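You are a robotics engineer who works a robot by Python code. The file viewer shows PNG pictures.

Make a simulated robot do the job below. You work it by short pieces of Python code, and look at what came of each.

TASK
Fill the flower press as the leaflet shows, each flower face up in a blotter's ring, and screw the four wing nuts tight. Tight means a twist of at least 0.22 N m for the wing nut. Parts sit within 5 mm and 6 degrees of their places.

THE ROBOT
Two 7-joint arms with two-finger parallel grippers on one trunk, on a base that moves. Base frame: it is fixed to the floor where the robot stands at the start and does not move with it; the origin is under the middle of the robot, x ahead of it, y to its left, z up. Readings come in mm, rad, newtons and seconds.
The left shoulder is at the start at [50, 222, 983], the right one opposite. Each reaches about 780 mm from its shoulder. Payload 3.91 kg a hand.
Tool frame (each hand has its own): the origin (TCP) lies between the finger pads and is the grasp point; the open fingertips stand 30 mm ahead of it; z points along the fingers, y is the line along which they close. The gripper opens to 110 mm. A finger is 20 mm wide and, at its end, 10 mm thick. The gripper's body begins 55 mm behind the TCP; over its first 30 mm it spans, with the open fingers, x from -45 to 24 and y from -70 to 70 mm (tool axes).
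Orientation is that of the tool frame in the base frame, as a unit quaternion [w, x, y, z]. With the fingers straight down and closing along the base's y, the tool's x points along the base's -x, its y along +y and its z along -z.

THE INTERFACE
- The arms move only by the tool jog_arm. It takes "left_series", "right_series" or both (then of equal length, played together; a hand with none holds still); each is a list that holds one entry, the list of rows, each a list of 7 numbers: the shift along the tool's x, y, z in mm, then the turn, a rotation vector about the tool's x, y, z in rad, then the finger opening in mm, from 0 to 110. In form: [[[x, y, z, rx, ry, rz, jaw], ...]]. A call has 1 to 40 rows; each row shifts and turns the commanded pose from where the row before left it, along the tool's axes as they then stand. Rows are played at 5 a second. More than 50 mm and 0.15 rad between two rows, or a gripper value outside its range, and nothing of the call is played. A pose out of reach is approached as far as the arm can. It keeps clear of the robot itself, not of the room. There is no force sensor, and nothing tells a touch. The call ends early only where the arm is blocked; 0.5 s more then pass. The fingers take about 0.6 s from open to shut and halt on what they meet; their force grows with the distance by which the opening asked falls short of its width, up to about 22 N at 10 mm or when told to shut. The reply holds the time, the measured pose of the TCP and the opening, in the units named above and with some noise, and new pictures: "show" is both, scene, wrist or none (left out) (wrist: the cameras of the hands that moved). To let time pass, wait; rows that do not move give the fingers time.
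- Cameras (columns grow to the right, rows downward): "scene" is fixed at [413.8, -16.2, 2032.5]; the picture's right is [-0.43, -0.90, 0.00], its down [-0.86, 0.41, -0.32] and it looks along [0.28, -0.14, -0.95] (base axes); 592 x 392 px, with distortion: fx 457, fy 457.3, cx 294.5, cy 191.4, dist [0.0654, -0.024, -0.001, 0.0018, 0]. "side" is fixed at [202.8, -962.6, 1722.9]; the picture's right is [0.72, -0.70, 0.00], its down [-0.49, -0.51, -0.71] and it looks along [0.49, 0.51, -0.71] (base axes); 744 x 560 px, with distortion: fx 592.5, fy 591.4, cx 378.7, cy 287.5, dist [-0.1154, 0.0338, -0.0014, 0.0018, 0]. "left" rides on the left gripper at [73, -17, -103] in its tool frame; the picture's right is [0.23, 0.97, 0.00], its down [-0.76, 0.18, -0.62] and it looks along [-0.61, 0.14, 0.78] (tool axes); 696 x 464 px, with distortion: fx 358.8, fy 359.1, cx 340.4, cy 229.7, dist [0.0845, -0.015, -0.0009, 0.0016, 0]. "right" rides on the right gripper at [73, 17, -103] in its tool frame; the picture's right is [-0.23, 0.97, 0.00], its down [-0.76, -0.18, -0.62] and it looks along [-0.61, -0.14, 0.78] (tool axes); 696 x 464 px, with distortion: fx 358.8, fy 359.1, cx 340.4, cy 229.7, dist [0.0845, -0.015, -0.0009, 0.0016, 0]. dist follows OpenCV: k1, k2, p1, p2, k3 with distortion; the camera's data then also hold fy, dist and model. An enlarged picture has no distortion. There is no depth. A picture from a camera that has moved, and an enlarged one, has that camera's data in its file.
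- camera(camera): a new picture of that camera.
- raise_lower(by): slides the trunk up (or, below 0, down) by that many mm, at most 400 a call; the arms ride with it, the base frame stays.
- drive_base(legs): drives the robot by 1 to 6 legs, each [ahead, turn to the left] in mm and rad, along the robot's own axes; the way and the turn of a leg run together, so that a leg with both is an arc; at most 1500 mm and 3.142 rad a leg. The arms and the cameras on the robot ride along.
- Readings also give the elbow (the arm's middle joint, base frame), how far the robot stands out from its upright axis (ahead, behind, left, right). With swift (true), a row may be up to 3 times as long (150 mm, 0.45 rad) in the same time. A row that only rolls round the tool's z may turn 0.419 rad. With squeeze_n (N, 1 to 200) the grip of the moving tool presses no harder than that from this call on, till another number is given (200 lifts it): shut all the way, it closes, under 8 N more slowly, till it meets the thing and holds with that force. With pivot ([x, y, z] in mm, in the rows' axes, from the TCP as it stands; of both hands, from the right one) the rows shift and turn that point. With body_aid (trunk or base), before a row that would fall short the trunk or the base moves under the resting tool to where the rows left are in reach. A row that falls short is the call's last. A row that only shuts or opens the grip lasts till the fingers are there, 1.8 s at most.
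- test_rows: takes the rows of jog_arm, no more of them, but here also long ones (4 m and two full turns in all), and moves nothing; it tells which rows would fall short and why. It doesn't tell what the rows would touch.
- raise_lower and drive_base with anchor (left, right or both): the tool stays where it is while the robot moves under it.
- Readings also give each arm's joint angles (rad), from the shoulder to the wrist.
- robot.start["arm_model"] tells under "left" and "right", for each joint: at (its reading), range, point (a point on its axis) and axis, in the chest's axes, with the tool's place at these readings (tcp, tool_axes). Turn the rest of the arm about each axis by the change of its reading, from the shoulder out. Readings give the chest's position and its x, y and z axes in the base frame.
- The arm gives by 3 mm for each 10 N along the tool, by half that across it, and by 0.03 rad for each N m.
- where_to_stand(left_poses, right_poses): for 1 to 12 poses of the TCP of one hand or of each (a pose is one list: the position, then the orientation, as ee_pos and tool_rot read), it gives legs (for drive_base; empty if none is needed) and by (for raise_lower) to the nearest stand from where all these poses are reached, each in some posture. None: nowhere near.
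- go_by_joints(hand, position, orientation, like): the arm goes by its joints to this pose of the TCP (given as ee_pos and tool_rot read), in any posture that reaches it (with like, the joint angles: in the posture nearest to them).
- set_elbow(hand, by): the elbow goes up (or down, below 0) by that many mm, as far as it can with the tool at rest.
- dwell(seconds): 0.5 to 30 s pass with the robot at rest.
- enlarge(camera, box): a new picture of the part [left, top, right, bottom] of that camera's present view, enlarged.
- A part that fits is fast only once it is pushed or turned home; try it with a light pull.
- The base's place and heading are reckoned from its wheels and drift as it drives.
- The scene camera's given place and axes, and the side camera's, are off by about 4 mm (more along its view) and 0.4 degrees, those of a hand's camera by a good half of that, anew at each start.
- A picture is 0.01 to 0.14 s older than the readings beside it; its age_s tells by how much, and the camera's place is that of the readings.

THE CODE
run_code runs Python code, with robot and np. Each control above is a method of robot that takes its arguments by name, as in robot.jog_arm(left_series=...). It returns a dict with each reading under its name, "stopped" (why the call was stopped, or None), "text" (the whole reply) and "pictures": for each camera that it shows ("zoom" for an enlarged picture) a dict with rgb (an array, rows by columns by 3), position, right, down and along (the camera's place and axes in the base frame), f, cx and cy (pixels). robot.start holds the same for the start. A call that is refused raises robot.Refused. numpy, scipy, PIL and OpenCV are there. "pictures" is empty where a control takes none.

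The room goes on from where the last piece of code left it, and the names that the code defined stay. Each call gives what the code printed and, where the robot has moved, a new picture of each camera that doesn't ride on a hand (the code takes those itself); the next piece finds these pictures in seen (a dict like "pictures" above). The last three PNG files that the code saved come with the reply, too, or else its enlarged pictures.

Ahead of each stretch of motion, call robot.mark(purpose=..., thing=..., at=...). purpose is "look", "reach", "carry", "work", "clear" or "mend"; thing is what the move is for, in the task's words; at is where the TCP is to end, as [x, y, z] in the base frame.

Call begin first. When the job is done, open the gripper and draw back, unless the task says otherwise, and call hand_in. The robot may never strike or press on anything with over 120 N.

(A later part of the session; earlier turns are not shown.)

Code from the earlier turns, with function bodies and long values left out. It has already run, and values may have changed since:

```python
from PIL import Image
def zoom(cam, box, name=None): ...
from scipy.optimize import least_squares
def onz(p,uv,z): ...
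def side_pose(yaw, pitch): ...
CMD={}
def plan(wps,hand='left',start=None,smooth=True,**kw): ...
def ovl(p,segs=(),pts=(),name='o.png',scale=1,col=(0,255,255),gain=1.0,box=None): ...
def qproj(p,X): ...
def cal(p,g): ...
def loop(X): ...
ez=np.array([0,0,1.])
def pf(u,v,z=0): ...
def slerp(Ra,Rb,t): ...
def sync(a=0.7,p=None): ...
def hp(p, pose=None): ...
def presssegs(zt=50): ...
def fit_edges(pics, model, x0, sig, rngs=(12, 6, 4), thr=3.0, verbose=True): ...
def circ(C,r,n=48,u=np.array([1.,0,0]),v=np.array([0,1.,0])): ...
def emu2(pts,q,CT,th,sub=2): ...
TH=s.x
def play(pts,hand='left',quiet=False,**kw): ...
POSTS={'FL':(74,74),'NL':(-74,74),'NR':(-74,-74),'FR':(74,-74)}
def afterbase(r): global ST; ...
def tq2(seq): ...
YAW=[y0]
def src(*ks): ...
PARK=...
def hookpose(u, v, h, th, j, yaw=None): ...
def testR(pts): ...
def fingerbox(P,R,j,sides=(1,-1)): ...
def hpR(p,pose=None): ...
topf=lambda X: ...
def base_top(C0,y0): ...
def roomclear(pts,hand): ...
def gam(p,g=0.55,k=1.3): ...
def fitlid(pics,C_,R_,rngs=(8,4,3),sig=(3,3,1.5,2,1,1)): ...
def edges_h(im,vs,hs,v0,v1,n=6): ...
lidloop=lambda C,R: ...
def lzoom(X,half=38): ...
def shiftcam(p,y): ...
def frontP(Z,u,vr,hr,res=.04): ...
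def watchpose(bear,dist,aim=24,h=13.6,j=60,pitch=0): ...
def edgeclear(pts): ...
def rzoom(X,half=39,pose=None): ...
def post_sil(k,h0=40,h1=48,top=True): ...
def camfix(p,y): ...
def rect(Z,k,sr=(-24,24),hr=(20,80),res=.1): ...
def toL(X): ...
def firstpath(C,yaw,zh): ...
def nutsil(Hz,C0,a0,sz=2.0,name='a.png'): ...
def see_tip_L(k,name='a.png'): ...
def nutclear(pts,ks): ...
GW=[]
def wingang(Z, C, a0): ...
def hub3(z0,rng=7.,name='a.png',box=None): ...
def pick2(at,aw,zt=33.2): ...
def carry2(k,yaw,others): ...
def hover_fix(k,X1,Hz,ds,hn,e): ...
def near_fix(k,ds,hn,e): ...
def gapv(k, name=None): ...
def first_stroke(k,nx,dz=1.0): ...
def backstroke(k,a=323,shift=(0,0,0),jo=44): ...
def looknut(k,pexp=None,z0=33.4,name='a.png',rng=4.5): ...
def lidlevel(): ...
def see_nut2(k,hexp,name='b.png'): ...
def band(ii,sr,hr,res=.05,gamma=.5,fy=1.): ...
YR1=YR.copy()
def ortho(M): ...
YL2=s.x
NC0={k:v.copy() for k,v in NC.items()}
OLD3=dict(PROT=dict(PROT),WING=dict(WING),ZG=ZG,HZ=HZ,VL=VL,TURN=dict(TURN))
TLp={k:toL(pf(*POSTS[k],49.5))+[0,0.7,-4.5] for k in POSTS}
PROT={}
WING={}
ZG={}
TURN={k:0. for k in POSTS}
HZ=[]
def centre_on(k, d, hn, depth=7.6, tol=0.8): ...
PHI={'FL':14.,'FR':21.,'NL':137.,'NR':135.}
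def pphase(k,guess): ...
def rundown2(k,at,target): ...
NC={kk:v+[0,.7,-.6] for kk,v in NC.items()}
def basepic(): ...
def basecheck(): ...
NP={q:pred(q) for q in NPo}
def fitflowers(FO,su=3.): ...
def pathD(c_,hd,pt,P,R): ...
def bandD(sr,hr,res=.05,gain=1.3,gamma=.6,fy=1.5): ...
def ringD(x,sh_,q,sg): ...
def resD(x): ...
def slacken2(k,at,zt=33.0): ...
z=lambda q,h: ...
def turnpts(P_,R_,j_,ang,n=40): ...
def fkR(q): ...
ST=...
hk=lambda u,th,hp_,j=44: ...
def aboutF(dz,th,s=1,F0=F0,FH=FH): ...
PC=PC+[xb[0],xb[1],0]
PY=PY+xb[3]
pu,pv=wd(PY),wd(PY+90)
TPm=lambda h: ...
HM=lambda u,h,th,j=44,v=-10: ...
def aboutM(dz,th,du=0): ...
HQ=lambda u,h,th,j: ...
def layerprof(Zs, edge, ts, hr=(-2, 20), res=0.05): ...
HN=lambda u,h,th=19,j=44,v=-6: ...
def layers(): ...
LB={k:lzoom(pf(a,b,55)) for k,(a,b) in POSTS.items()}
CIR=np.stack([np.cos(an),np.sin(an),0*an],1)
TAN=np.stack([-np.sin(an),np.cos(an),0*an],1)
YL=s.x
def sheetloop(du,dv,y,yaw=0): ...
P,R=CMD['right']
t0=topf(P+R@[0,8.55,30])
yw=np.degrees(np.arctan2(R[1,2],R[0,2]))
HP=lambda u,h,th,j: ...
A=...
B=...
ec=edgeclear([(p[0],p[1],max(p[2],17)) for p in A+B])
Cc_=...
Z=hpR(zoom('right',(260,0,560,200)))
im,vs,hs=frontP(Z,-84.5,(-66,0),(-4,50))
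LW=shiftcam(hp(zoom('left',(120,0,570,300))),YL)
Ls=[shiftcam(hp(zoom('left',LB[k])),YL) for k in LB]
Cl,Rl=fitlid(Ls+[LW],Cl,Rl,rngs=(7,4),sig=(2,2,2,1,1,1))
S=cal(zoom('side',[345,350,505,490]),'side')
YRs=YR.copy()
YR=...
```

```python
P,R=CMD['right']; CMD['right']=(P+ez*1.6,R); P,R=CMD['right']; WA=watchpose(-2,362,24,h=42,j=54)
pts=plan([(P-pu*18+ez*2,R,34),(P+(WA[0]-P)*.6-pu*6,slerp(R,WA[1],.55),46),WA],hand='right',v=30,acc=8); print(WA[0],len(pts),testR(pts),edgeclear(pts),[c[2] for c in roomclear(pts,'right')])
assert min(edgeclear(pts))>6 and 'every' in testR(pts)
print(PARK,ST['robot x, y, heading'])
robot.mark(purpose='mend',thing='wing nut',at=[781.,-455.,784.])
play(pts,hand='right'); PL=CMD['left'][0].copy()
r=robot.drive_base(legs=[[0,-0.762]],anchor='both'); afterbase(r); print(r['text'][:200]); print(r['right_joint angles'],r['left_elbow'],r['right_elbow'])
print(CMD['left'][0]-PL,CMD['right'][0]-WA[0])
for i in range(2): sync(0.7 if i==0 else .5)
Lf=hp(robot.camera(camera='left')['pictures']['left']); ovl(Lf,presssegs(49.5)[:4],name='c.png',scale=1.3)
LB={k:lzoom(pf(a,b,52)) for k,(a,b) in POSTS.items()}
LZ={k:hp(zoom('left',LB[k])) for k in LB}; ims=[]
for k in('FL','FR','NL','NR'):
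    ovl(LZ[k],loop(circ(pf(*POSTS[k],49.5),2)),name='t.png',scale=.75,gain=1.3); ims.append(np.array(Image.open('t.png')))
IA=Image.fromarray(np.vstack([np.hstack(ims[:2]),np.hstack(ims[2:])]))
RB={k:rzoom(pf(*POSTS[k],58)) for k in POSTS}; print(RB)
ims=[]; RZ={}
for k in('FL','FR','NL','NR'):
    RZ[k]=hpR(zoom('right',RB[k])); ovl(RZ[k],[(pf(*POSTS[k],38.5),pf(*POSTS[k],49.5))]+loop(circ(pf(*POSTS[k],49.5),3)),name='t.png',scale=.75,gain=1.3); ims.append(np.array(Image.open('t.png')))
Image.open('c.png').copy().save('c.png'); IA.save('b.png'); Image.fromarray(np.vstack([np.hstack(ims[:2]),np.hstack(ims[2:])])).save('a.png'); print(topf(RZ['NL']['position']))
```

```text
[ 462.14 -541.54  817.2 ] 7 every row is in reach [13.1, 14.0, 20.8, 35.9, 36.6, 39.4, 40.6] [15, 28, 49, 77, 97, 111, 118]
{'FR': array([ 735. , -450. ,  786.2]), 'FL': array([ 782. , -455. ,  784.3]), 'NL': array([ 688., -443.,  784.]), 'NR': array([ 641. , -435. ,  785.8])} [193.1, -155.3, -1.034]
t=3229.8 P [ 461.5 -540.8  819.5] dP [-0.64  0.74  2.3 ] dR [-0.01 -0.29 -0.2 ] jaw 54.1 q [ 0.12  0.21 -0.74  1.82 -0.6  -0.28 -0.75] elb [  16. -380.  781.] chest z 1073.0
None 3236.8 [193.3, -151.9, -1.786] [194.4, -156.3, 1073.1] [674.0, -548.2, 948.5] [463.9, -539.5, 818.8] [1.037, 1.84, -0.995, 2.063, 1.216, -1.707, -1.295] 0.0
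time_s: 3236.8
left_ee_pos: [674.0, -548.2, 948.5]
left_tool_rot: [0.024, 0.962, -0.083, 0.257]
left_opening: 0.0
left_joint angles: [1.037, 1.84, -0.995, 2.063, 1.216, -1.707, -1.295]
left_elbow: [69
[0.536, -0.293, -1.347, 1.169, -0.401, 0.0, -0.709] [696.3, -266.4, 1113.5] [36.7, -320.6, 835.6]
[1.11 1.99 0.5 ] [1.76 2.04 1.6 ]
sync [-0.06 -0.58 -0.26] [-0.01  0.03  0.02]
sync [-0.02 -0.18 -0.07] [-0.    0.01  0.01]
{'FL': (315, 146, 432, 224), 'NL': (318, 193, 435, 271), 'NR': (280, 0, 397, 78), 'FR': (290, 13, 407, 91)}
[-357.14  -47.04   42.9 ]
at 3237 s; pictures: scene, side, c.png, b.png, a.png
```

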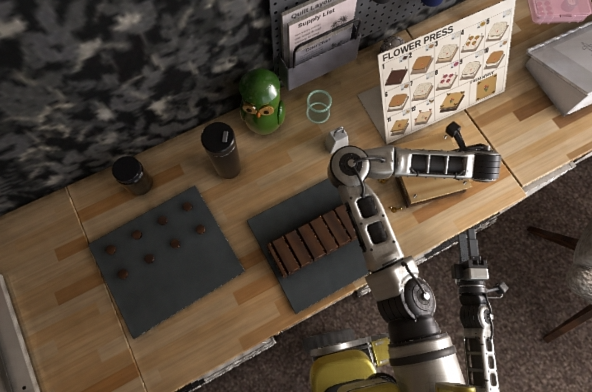

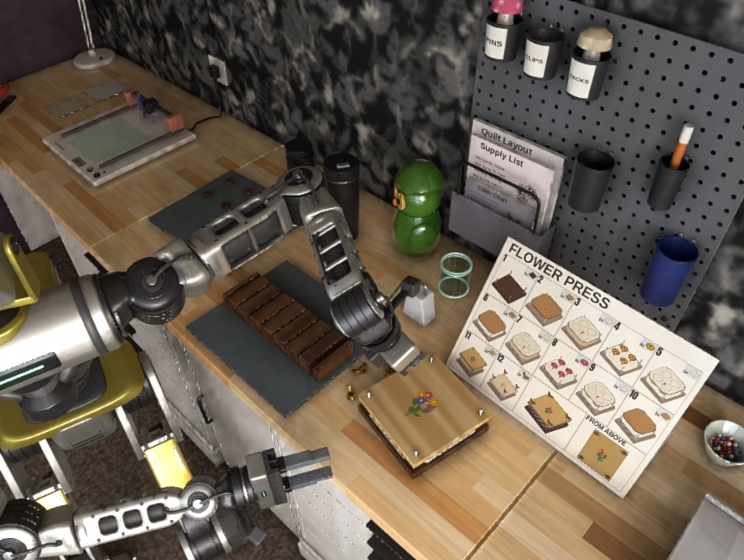

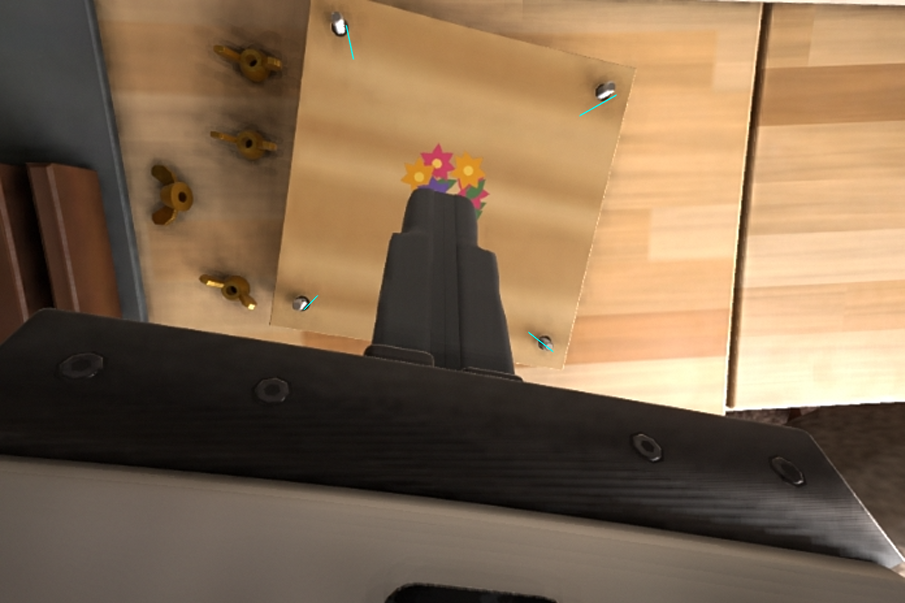

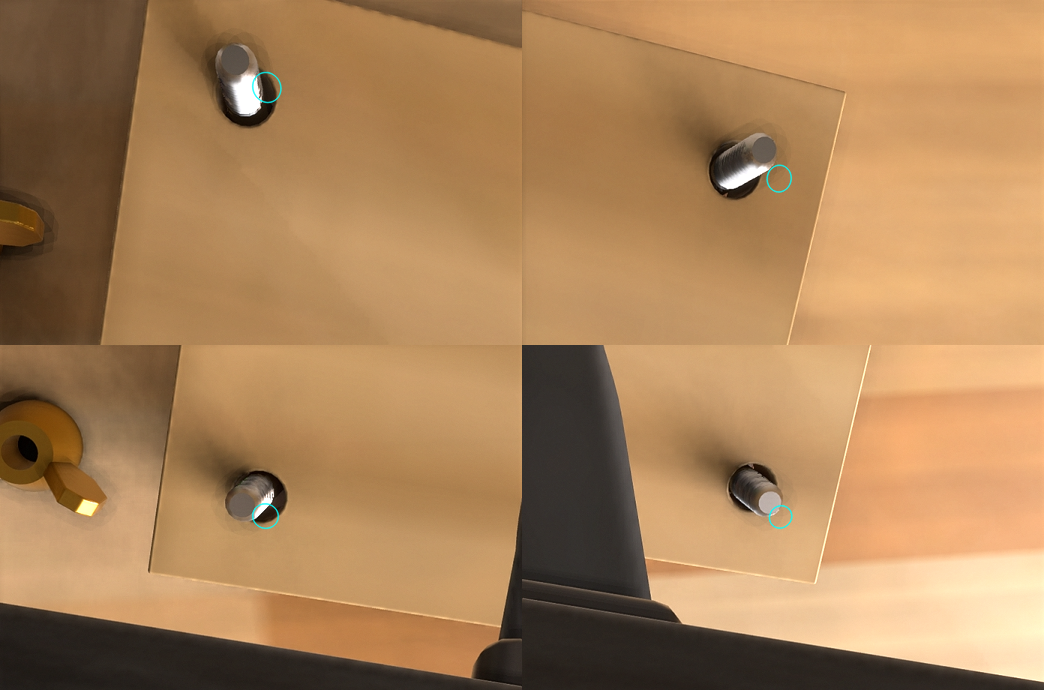

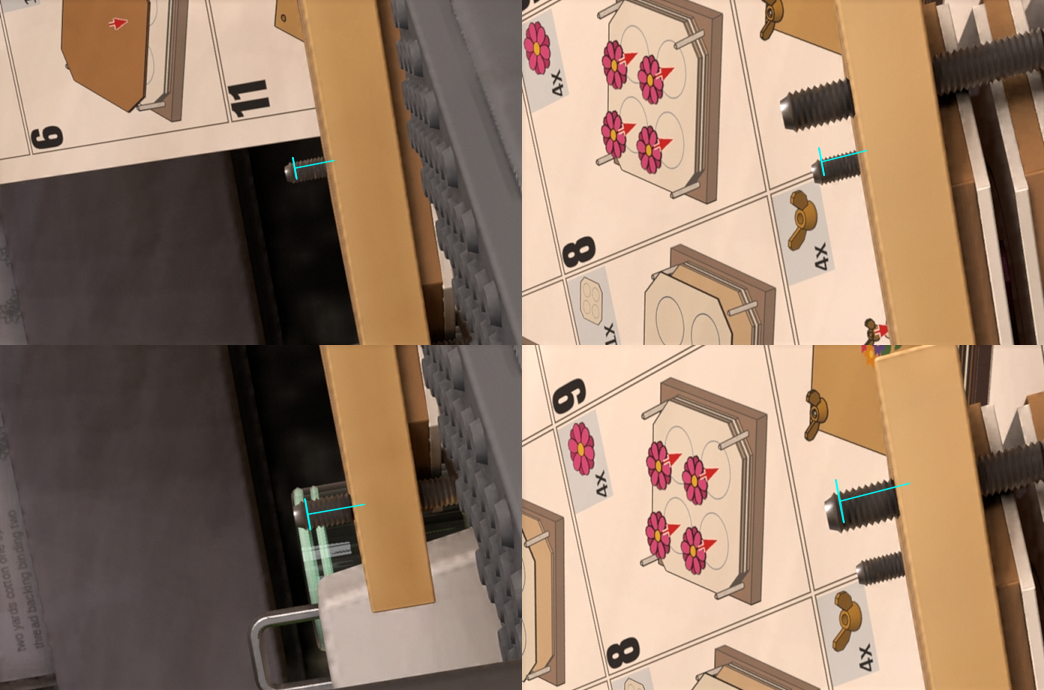

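```python
pick={'FL':(234,60),'FR':(242,149),'NL':(241,158),'NR':(247,157)}; TIP2={}
for k in pick:
    X0=onz(LZ[k],(np.array(pick[k])+.5)/.75-.5,PC[2]+49.5)
    x=fit_edges([LZ[k]],lambda x,p:(X0+[x[0],x[1],0]+CIR*(2+x[2]),TAN),[0,0,0],(.5,.5,.05),rngs=(3,3),thr=1.5,verbose=False)
    X1=X0+[x[0],x[1],0]; TIP2[k]=qproj(LZ[k],X1)[0]; print(k,x.round(2),X1-pf(*POSTS[k],49.5))
f=lambda y:np.concatenate([(qproj(shiftcam(LZ[k],y),pf(*POSTS[k],49.5))[0]-TIP2[k]) for k in TIP2]+[y/np.array([9,9,9,2,.25,.25])])
YL2old=YL2; s=least_squares(f,np.zeros(6)); YL2=s.x; print(YL2,'old',YL2old,s.fun.round(1))
pickR={'FL':(285,173),'FR':(291,171),'NL':(294,171),'NR':(304,168)}
sg=np.array([4,4,2.5,.6,.4,.6])
f=lambda y:np.concatenate([(qproj(camfix(RZ[k],y),pf(*POSTS[k],49.5))[0]-((np.array(pickR[k])+.5)/.75-.5)) for k in RZ]+[y/sg])
s=least_squares(f,np.zeros(6)); YR=s.x; print(YR,s.fun.round(1))
ims=[]
for k in('NL','FL','FR','NR'):
    Z=camfix(RZ[k],YR); x=fit_edges([Z],post_sil(k),[0,0,0],(2,2,.3),rngs=(6,4),thr=1.5,verbose=False)
    im,ss,hs=rect(Z,k,(-12,12),(20,60)); pr=im[:,np.abs(np.abs(ss)-7)<2.5]
    print(k,x.round(2),edges_h(pr,np.zeros(pr.shape[1])+1,hs,0,2,4)); ims.append(im)
Image.fromarray(np.clip(255*(np.hstack(ims)/255.)**.7,0,255).astype(np.uint8)).save('a.png'); print(topf(Z['position']))
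for k in POSTS: print(k,toL(pf(*POSTS[k],49.5)),'last time',TLp[k])
print('last time NC0',NC0,'NC',NC)
NCold=NC; NC={}; NA={}
for k,uv,a0 in(('FL',(252,62),262),('FR',(251,143),262),('NR',(233,289),238)):
    Cq=onz(Lf,(np.array(uv)+.5)/1.3-.5,toL(np.array([700,-450,751.5]))[2]); Hz=hp(zoom('left',lzoom(Cq,30)))
    NC[k],NA[k],_=nutsil(Hz,Cq,a0,sz=.2,name='b.png' if k=='NR' else None)
print(NC,NA)
Cq=onz(Lf,(np.array((172,196))+.5)/1.3-.5,toL(np.array([700,-450,746]))[2]); HzF=hp(zoom('left',lzoom(Cq,30))); Image.fromarray(gam(HzF,.8,1.3)).save('c.png'); print('fallen nut about',Cq)
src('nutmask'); print(lidlevel())
```

```text
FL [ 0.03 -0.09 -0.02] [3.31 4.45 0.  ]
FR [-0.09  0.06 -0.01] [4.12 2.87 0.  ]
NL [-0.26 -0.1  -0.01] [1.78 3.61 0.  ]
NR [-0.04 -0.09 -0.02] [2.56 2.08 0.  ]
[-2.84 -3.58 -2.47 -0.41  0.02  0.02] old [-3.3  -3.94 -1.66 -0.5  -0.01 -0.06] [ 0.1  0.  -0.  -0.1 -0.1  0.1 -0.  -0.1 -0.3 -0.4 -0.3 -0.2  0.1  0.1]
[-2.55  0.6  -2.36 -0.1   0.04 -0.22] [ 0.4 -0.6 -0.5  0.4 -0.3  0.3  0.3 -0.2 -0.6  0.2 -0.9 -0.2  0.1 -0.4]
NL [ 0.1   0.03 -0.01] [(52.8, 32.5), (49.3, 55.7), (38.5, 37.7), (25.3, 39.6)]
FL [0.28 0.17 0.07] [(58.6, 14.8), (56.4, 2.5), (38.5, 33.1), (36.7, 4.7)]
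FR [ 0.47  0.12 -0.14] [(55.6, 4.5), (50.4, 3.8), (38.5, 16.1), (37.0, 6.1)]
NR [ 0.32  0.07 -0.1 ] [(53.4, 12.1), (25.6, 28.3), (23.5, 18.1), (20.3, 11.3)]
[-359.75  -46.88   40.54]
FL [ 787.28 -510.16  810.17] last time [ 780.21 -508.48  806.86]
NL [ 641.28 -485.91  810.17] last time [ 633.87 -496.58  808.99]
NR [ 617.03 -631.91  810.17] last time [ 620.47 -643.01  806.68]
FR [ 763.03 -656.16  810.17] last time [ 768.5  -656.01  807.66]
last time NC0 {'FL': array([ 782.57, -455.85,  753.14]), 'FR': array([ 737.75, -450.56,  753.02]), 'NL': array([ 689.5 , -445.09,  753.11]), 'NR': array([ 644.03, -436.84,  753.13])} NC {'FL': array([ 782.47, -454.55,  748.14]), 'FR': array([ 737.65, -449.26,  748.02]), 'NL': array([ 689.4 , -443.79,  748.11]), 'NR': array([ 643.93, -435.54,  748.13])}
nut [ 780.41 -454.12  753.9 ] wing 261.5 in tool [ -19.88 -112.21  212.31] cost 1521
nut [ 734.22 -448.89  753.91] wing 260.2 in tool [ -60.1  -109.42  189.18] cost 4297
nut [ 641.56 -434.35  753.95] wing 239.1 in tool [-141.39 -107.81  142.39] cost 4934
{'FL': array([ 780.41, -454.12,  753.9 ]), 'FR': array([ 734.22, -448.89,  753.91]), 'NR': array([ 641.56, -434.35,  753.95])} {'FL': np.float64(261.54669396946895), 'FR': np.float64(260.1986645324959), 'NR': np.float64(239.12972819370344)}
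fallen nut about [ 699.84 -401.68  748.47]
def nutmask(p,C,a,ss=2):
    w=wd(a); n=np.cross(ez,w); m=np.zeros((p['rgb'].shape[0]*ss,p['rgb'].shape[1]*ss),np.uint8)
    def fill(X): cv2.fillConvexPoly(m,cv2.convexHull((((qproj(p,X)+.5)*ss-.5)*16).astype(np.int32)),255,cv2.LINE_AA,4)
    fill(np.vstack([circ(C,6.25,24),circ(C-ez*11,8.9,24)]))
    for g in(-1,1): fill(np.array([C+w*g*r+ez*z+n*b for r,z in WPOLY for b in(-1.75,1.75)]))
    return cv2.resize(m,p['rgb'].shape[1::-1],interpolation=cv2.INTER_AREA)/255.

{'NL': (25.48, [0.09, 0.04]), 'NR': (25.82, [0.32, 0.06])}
at 3237 s; pictures: a.png, b.png, c.png
```

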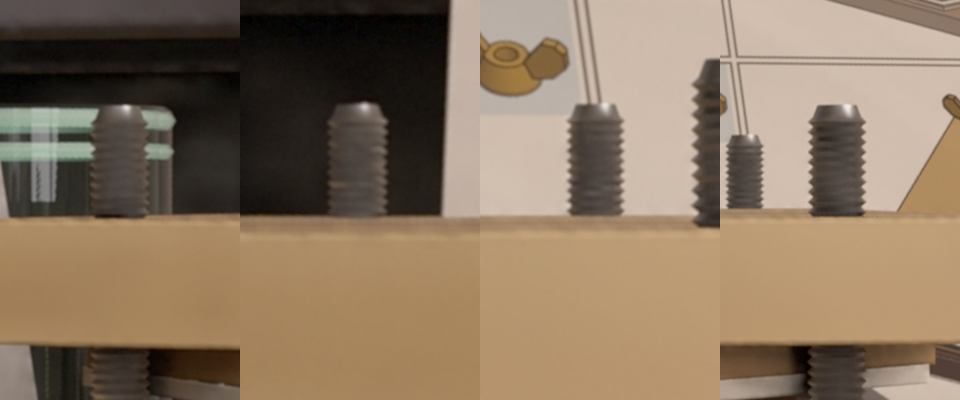

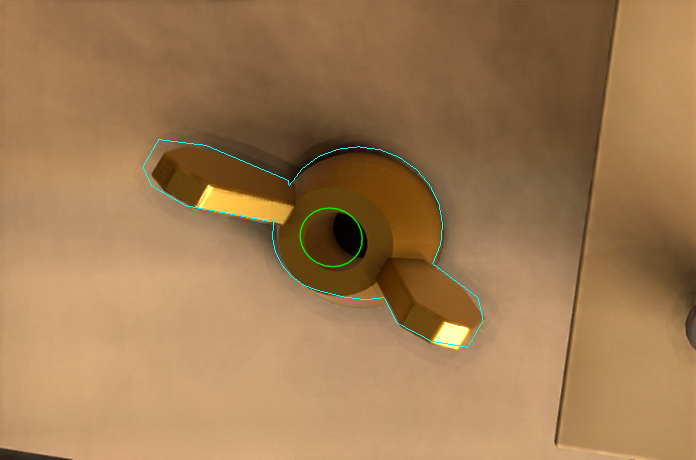

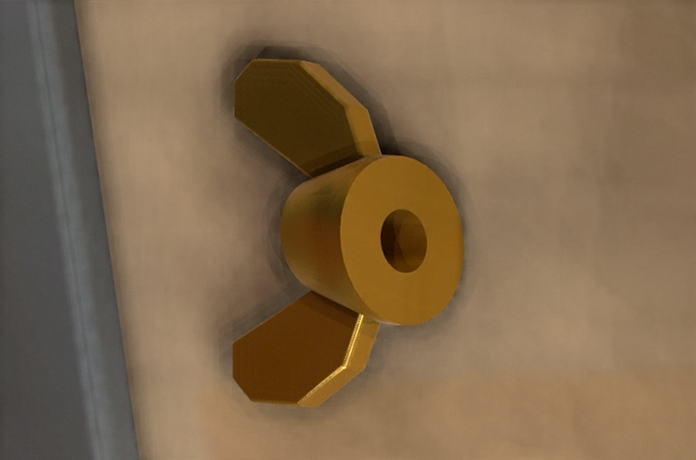

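```python
NC0={k:v.copy() for k,v in NC.items()}
NC={k:v+[-.1,0.9,-5.2] for k,v in NC0.items()}
OLD4=dict(PROT=dict(PROT),WING=dict(WING),ZG=dict(ZG),NP=dict(NP),HZ=HZ,TURN=dict(TURN),TLp=dict(TLp),PHI=dict(PHI))
xb=np.zeros(4); sh=lambda kk:np.array([xb[0],xb[1],0])+np.cross(ez*np.radians(xb[3]),pf(*POSTS[kk],0)-PC)
TLp={k:toL(pf(*POSTS[k],49.5))+[-.4,0.5,-3.6] for k in POSTS}; NP={}; EO={}; PROT={}; WING={}; ZG={}; TURN={k:0. for k in POSTS}; X0={k:0. for k in POSTS}; HZ=[]; VL=[]; TL=[]
P,R=CMD['left']; pts=firstpath(NC['FL'],261,812); s=tq2(pts); cl=nutclear(pts,[]); print(len(pts),s,cl)
o=emu2(pts,ST['left_joint angles'],(np.array(ST['chest position']),ortho(np.array(ST['chest axes']).T)),TH)
for (q_,E,W_,e),p_ in list(zip(o,pts))[::4]+[(o[-1],pts[-1])]: print(p_[0].round(),q_.round(2),E.round(),round(e,1))
assert 'every' in s and cl>4
robot.mark(purpose='mend',thing='wing nut',at=[float(v) for v in NC['FL']+[0,0,33]])
play(pts,swift=True,squeeze_n=200); YAW[0]=261.; sync(0.7)
at,Z,q1,e1=hub3(CMD['left'][0][2]-NC['FL'][2]); P,R=CMD['left']; aw=wingang(Z,P+R@at,261.); print(aw,ST['left_elbow'])
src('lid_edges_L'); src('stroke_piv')
```

```text
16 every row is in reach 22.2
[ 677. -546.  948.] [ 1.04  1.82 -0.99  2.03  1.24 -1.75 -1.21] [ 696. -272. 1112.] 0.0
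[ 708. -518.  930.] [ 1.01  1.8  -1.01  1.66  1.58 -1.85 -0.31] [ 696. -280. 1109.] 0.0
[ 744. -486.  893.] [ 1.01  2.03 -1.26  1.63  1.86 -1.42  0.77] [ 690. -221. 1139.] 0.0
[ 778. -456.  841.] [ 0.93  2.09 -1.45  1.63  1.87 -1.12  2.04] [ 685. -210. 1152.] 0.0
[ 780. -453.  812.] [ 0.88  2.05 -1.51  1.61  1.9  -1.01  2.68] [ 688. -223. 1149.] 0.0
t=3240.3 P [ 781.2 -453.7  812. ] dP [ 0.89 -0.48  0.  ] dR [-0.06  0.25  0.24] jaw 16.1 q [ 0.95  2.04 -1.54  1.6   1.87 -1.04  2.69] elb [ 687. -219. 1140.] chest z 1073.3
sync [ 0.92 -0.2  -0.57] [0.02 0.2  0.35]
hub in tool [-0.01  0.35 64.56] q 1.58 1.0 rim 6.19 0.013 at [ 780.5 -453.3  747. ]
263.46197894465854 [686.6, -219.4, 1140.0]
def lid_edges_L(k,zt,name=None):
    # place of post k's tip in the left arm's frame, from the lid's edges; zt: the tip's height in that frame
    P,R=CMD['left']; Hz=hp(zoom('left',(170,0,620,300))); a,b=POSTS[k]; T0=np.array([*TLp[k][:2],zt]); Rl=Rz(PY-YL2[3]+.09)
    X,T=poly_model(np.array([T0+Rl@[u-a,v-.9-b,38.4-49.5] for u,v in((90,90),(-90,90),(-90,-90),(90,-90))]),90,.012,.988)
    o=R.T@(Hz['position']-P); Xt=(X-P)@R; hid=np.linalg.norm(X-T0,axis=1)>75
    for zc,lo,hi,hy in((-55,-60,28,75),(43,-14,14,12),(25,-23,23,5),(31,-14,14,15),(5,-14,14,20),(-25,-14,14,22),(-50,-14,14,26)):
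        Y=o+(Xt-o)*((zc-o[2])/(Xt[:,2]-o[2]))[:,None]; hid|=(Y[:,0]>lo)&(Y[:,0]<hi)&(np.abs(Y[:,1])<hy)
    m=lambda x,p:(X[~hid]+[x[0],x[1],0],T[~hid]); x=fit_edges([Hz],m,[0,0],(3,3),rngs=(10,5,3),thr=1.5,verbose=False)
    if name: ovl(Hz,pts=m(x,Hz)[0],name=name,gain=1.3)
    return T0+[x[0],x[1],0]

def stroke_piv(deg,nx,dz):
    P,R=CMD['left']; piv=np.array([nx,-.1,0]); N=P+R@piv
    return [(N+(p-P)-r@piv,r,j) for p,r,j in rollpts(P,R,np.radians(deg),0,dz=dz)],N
at 3240 s; pictures: scene, side, a.png
```

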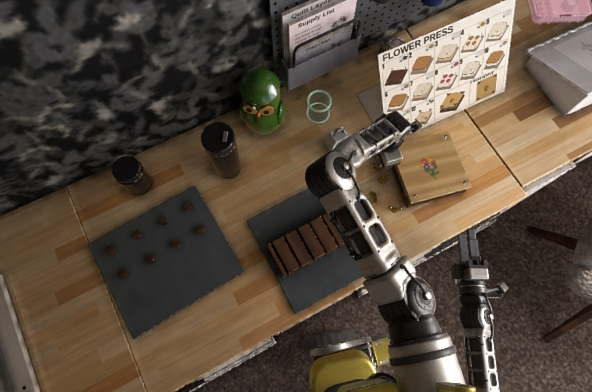

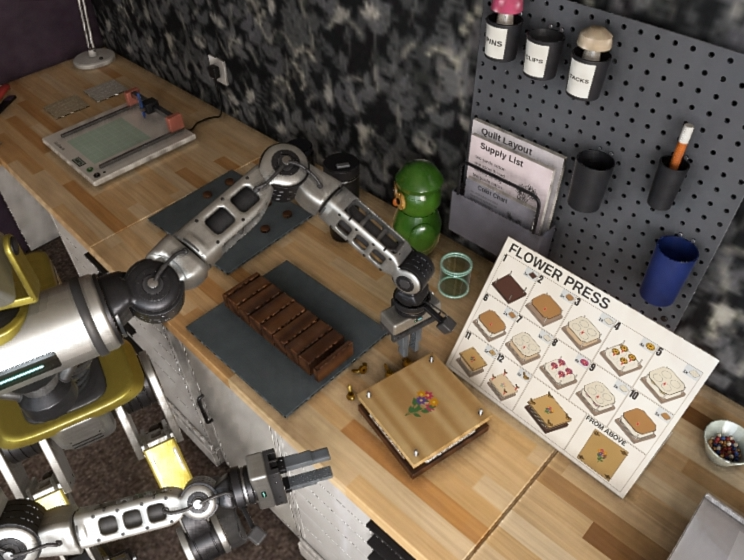

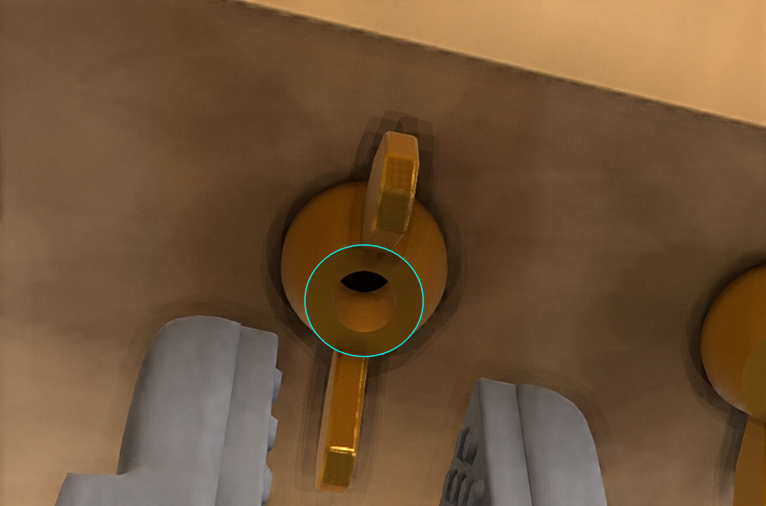

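```python
NT=pick2(at,aw); print(CMD['left'][0])
k='FL'; TLp[k]=TLp[k]+[0,0,-0.6]; carry2(k,262.,[])
SP0={q:0.3 for q in POSTS}
X1,Hz=see_tip_L(k); ds,hn,e=see_nut2(k,71.5)
ovl(Hz,loop(X1+CIR*2),name='c.png',gain=1.3,box=(240,260,380,380),scale=5)
```

```text
hub in tool [ 0.86  0.32 33.13] q 1.73 1.0 rim 6.25 0.018 at [ 779.9 -454.1  747.1]
opening 2.7 nut in tool about [ 0.  -0.1 33.2]
[ 779.84 -454.07  780.31]
7 every row is in reach clear of other nuts 99 of the lid 18.6
t=3244.4 P [ 785.9 -511.1  871.1] dP [-0.98 -1.44 -1.47] dR [-0.01 -0.16 -0.44] jaw 2.7 q [ 0.9   1.95 -1.24  1.46  1.84 -1.3   2.73] elb [ 692. -244. 1132.] chest z 1070.4
sync [-0.73 -1.18 -1.24] [ 0.   -0.14 -0.42]
tip [ 787.06 -509.3   805.97] in tool [-1.01 -0.32 65.98]
FL post [0.56 0.4  0.07] off post sideways -0.73 base above tip 20.8
at 3244 s; pictures: scene, side, a.png, b.png, c.png
```

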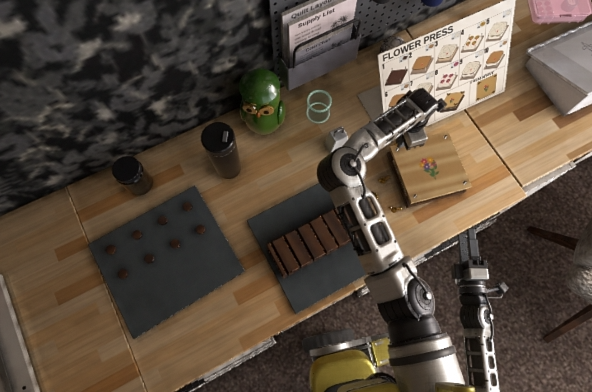

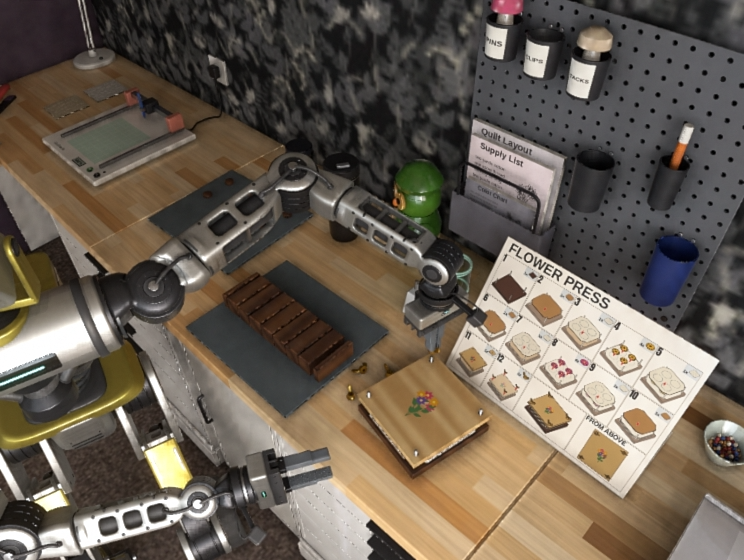

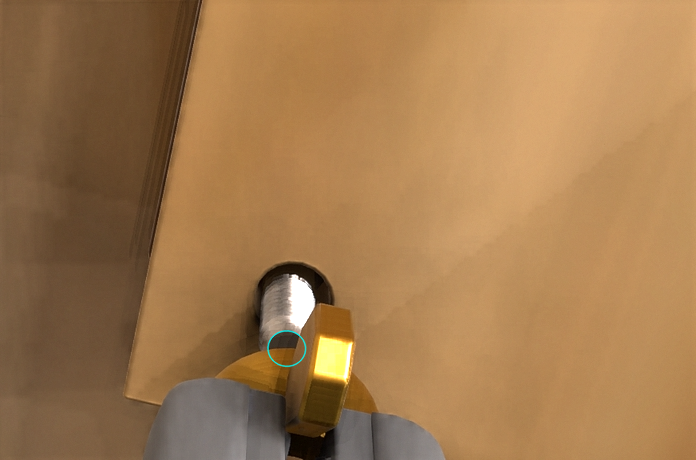

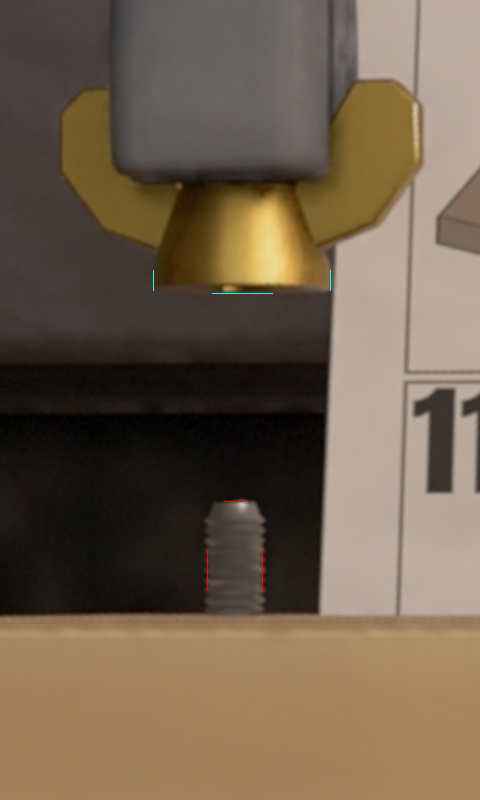

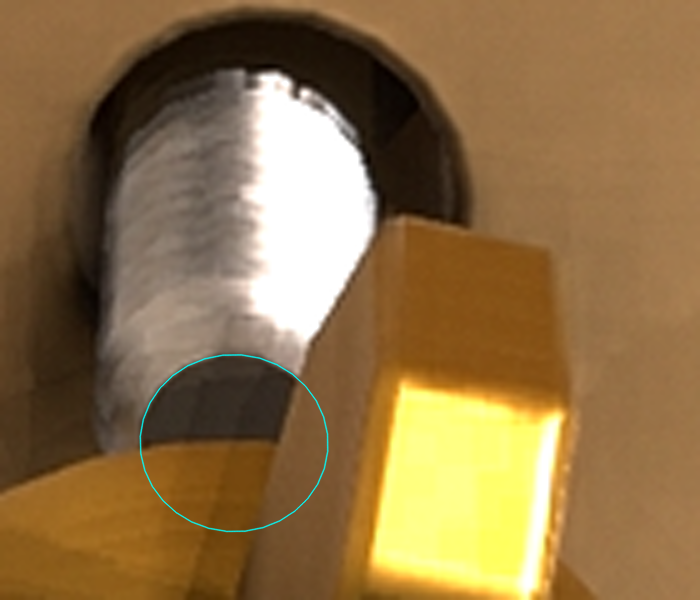

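```python
d,NTx=hover_fix(k,X1,Hz,ds,hn,e); assert np.linalg.norm(d)<4
P,R=CMD['left']; gap=hn-49.5
robot.mark(purpose='mend',thing='wing nut',at=[float(v) for v in P+d-ez*(gap+8)])
play(plan([(P+d*.9-ez*gap*.45,R,0),(P+d-ez*(gap-2.4),R,0)],v=9,acc=4))
ds,hn,e=see_nut2(k,51.9); d,NTx=near_fix(k,ds,hn,e)
```

```text
tip in tool [-0.31 -0.46 64.4 ] move [0.48 0.79 0.  ] nut x in tool 0.54 edge offset [ 0.32 -0.25  0.  ]
t=3245.4 P [ 786.1 -509.1  854.9] dP [-0.9   0.36  1.36] dR [-0.01 -0.09 -0.23] jaw 2.7 q [ 0.9   1.94 -1.29  1.46  1.85 -1.25  2.72] elb [ 692. -250. 1129.] chest z 1070.4
FL post [0.46 0.19 0.06] off post sideways 1.43 base above tip 4.38
tip in tool [ 2.12  0.01 47.98] move [-0.32 -1.48  0.  ] nut x in tool 0.61
at 3245 s; pictures: scene, side, b.png, a.png
```

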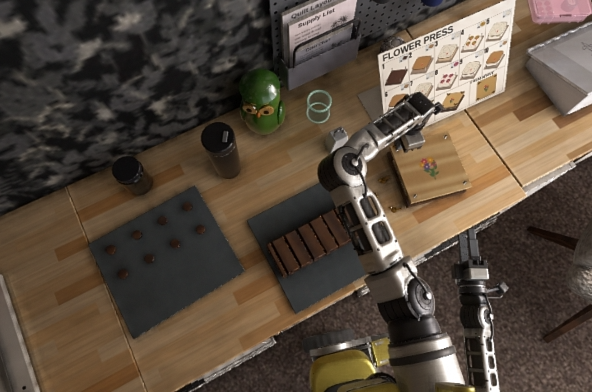

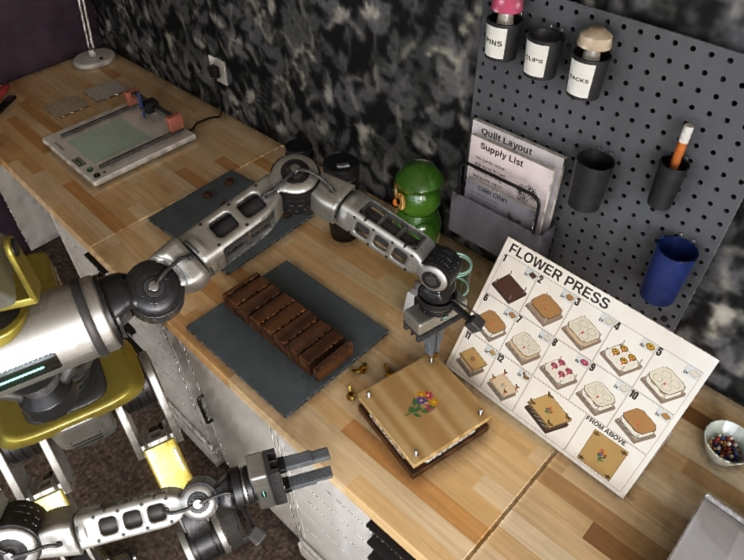

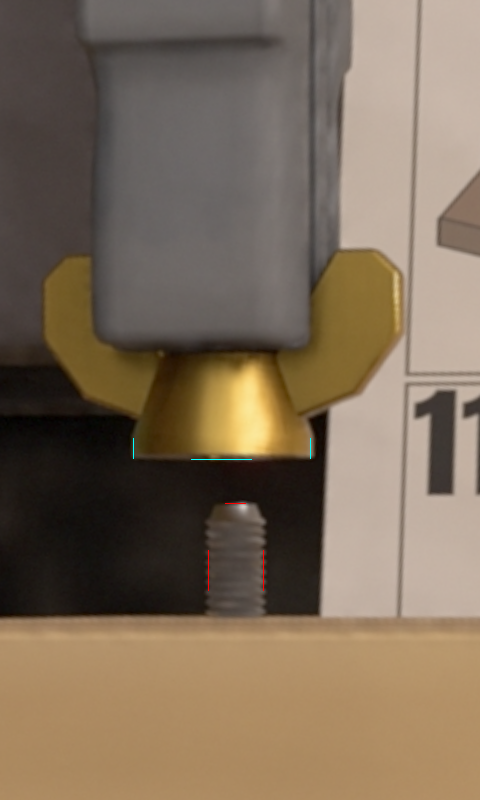

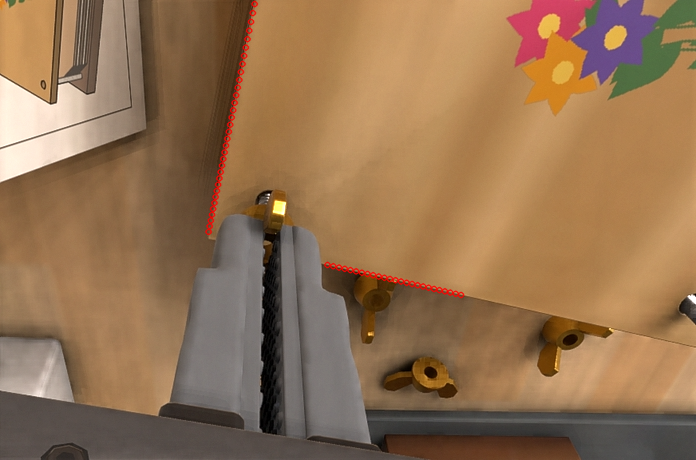

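```python
PHI={q:OLD4['PHI'][q]-4.2 for q in POSTS}; print(PHI)
BP0=basepic()
centre_on(k,d,hn); basecheck()
first_stroke(k,0.5); gapv(k,'b.png'); basecheck()
PROT[k]=-2.85; P,R=CMD['left']
backstroke(k,shift=(NP[k]-P)*[1,1,0]+ez*.6); at,m=looknut(k); gapv(k); print('phase',(WING[k]+360*m['h'])%180,pphase(k,m['h'])); basecheck()
```

```text
{'FL': 9.8, 'NL': 132.8, 'NR': 130.8, 'FR': 16.8}
FL post [0.52 0.   0.07] off post sideways -0.11 base above tip 0.91
tip in tool [ 0.41  0.23 44.5 ] move [-0.32  0.08  0.  ] nut x in tool 0.44
t=3247.5 P [ 786.8 -510.5  843.9] dP [0.3  0.16 1.64] dR [-0.    0.07 -0.14] jaw 2.7 q [ 0.89  1.92 -1.31  1.45  1.85 -1.22  2.72] elb [ 692. -254. 1126.] chest z 1070.5
FL edges [(42.76, 26), (38.48, 33), (36.95, 14), (36.19, 8)]
base shift px (np.int64(0), np.int64(0), 0.96)
t=3251.1 P [ 786.3 -510.8  843.1] dP [0.14 0.01 1.84] dR [ 0.15  0.12 -0.15] jaw 2.7 q [ 1.13  1.9  -1.44  1.45  1.75 -1.3  -2.8 ] elb [ 697. -246. 1105.] chest z 1069.9
turned 317.5905058410153
FL edges [(41.57, 28), (38.15, 35), (37.19, 9), (36.51, 15)]
base shift px (np.int64(0), np.int64(0), 0.96)
3255.2 FL hub [-0.1 -0.5 31.7] 1.6 tip out -2.3 0.015 [6.33, 2.06] [0.011, 0.014] wings -56.8 exp -55.6 q7 2.831
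FL edges [(41.71, 35), (38.29, 29), (37.39, 8), (36.8, 13)]
phase 15.199856056152498 -2.314999600155979
base shift px (np.int64(0), np.int64(0), 0.95)
at 3255 s; pictures: scene, side, c.png, b.png, a.png
```

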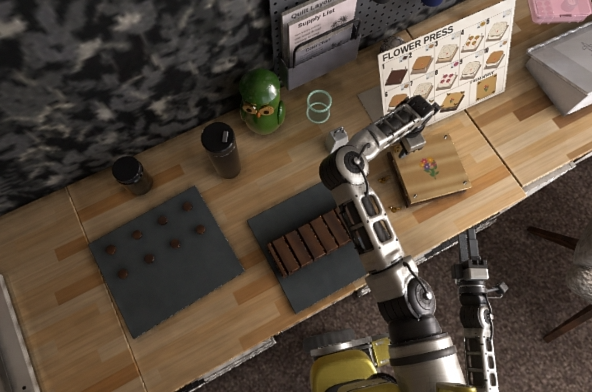

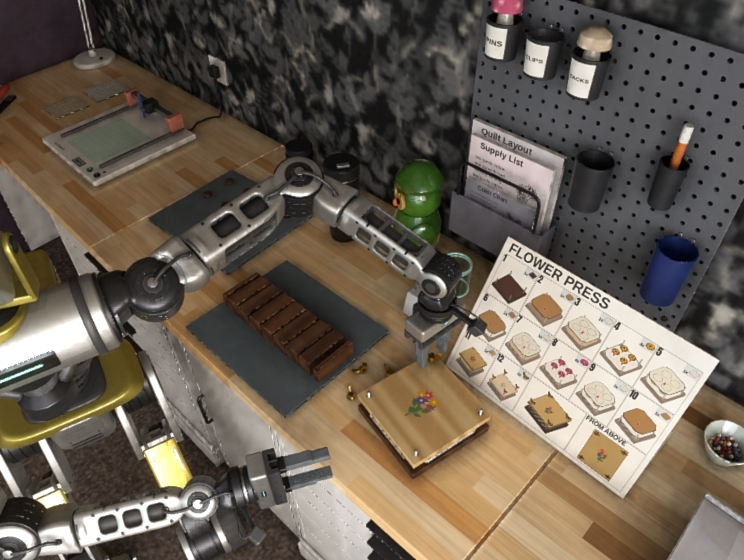

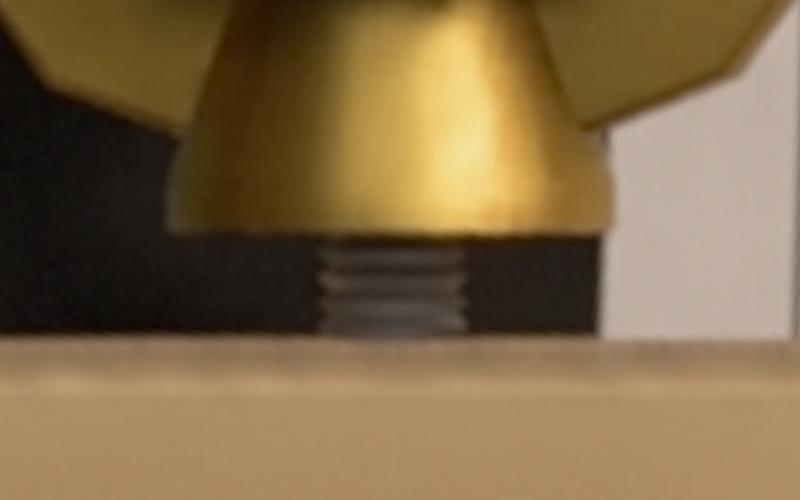

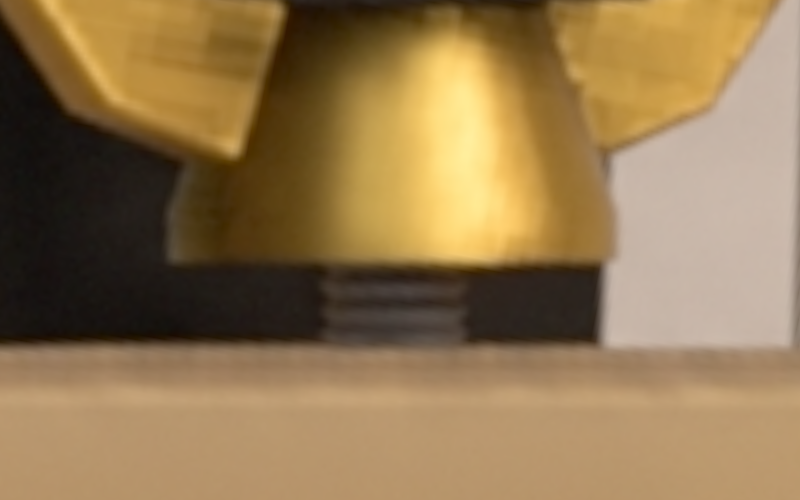

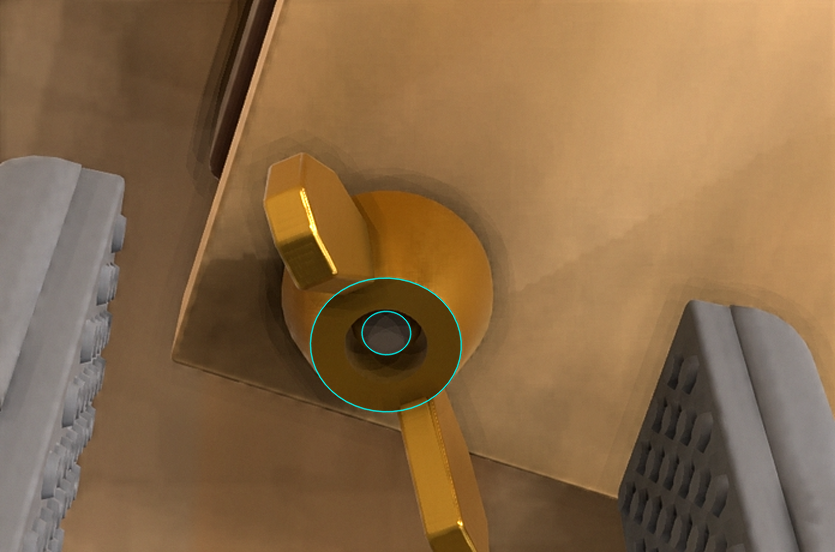

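```python
PROT[k]=pphase(k,m['h']); print(PROT)
robot.mark(purpose='mend',thing='wing nut',at=[float(v) for v in CMD['left'][0]-ez*2.7])
rundown2(k,at,0.40); gapv(k,'b.png'); basecheck(); print(PROT,WING,YAW); print(lidlevel()); print('run 4 at the end',OLD4['PROT'],OLD4['WING'])
```

```text
{'FL': -2.314999600155979}
   3259.3 FL turned 36 + 323 tip out -1.32 opening 2.3 dP [-1.2  2.6 -1.6] q7 -2.794
3263.3 FL hub [-0.1 -0.7 34.1] 1.75 tip out -1.265 0.003 [6.22, 2.03] [0.012, 0.01] wings -56.0 exp -55.6 q7 2.819
   by phase -1.317
FL edges [(40.96, 23), (39.37, 33), (38.22, 14), (37.44, 7)]
   3267.4 FL turned 37 + 323 tip out -0.32 opening 2.5 dP [-0.  -0.2 -1.1] q7 -2.798
3271.6 FL hub [-0.2 -1.6 32.5] 1.97 tip out -0.29 0.019 [6.29, 2.07] [0.012, 0.006] wings -56.4 exp -55.6 q7 2.827
   by phase -0.316
FL edges [(39.48, 23), (38.89, 30), (37.58, 13), (36.82, 6)]
   3274.8 FL turned 36 + 222 tip out 0.4 opening 2.4 dP [-0.5  0.5 -1.7] q7 -1.037
FL edges [(42.99, 7), (39.15, 13), (38.12, 14), (37.35, 6)]
base shift px (np.int64(-7), np.int64(-7), 0.93)
{'FL': 0.4} {'FL': 45.799999999999955} [45.799999999999955]
{'NL': (26.4, [1.29, 0.12]), 'NR': (26.42, [0.4, 0.26])}
run 4 at the end {'FL': -3.7071099591076577, 'FR': -3.6917366648700223, 'NR': -3.785228274750989, 'NL': -3.7935465942324185} {'FL': 266.75958527875684, 'FR': 268.42519935320803, 'NR': 234.28217891035604, 'NL': 237.5767739236707}
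at 3275 s; pictures: scene, side, a.png, b.png
```

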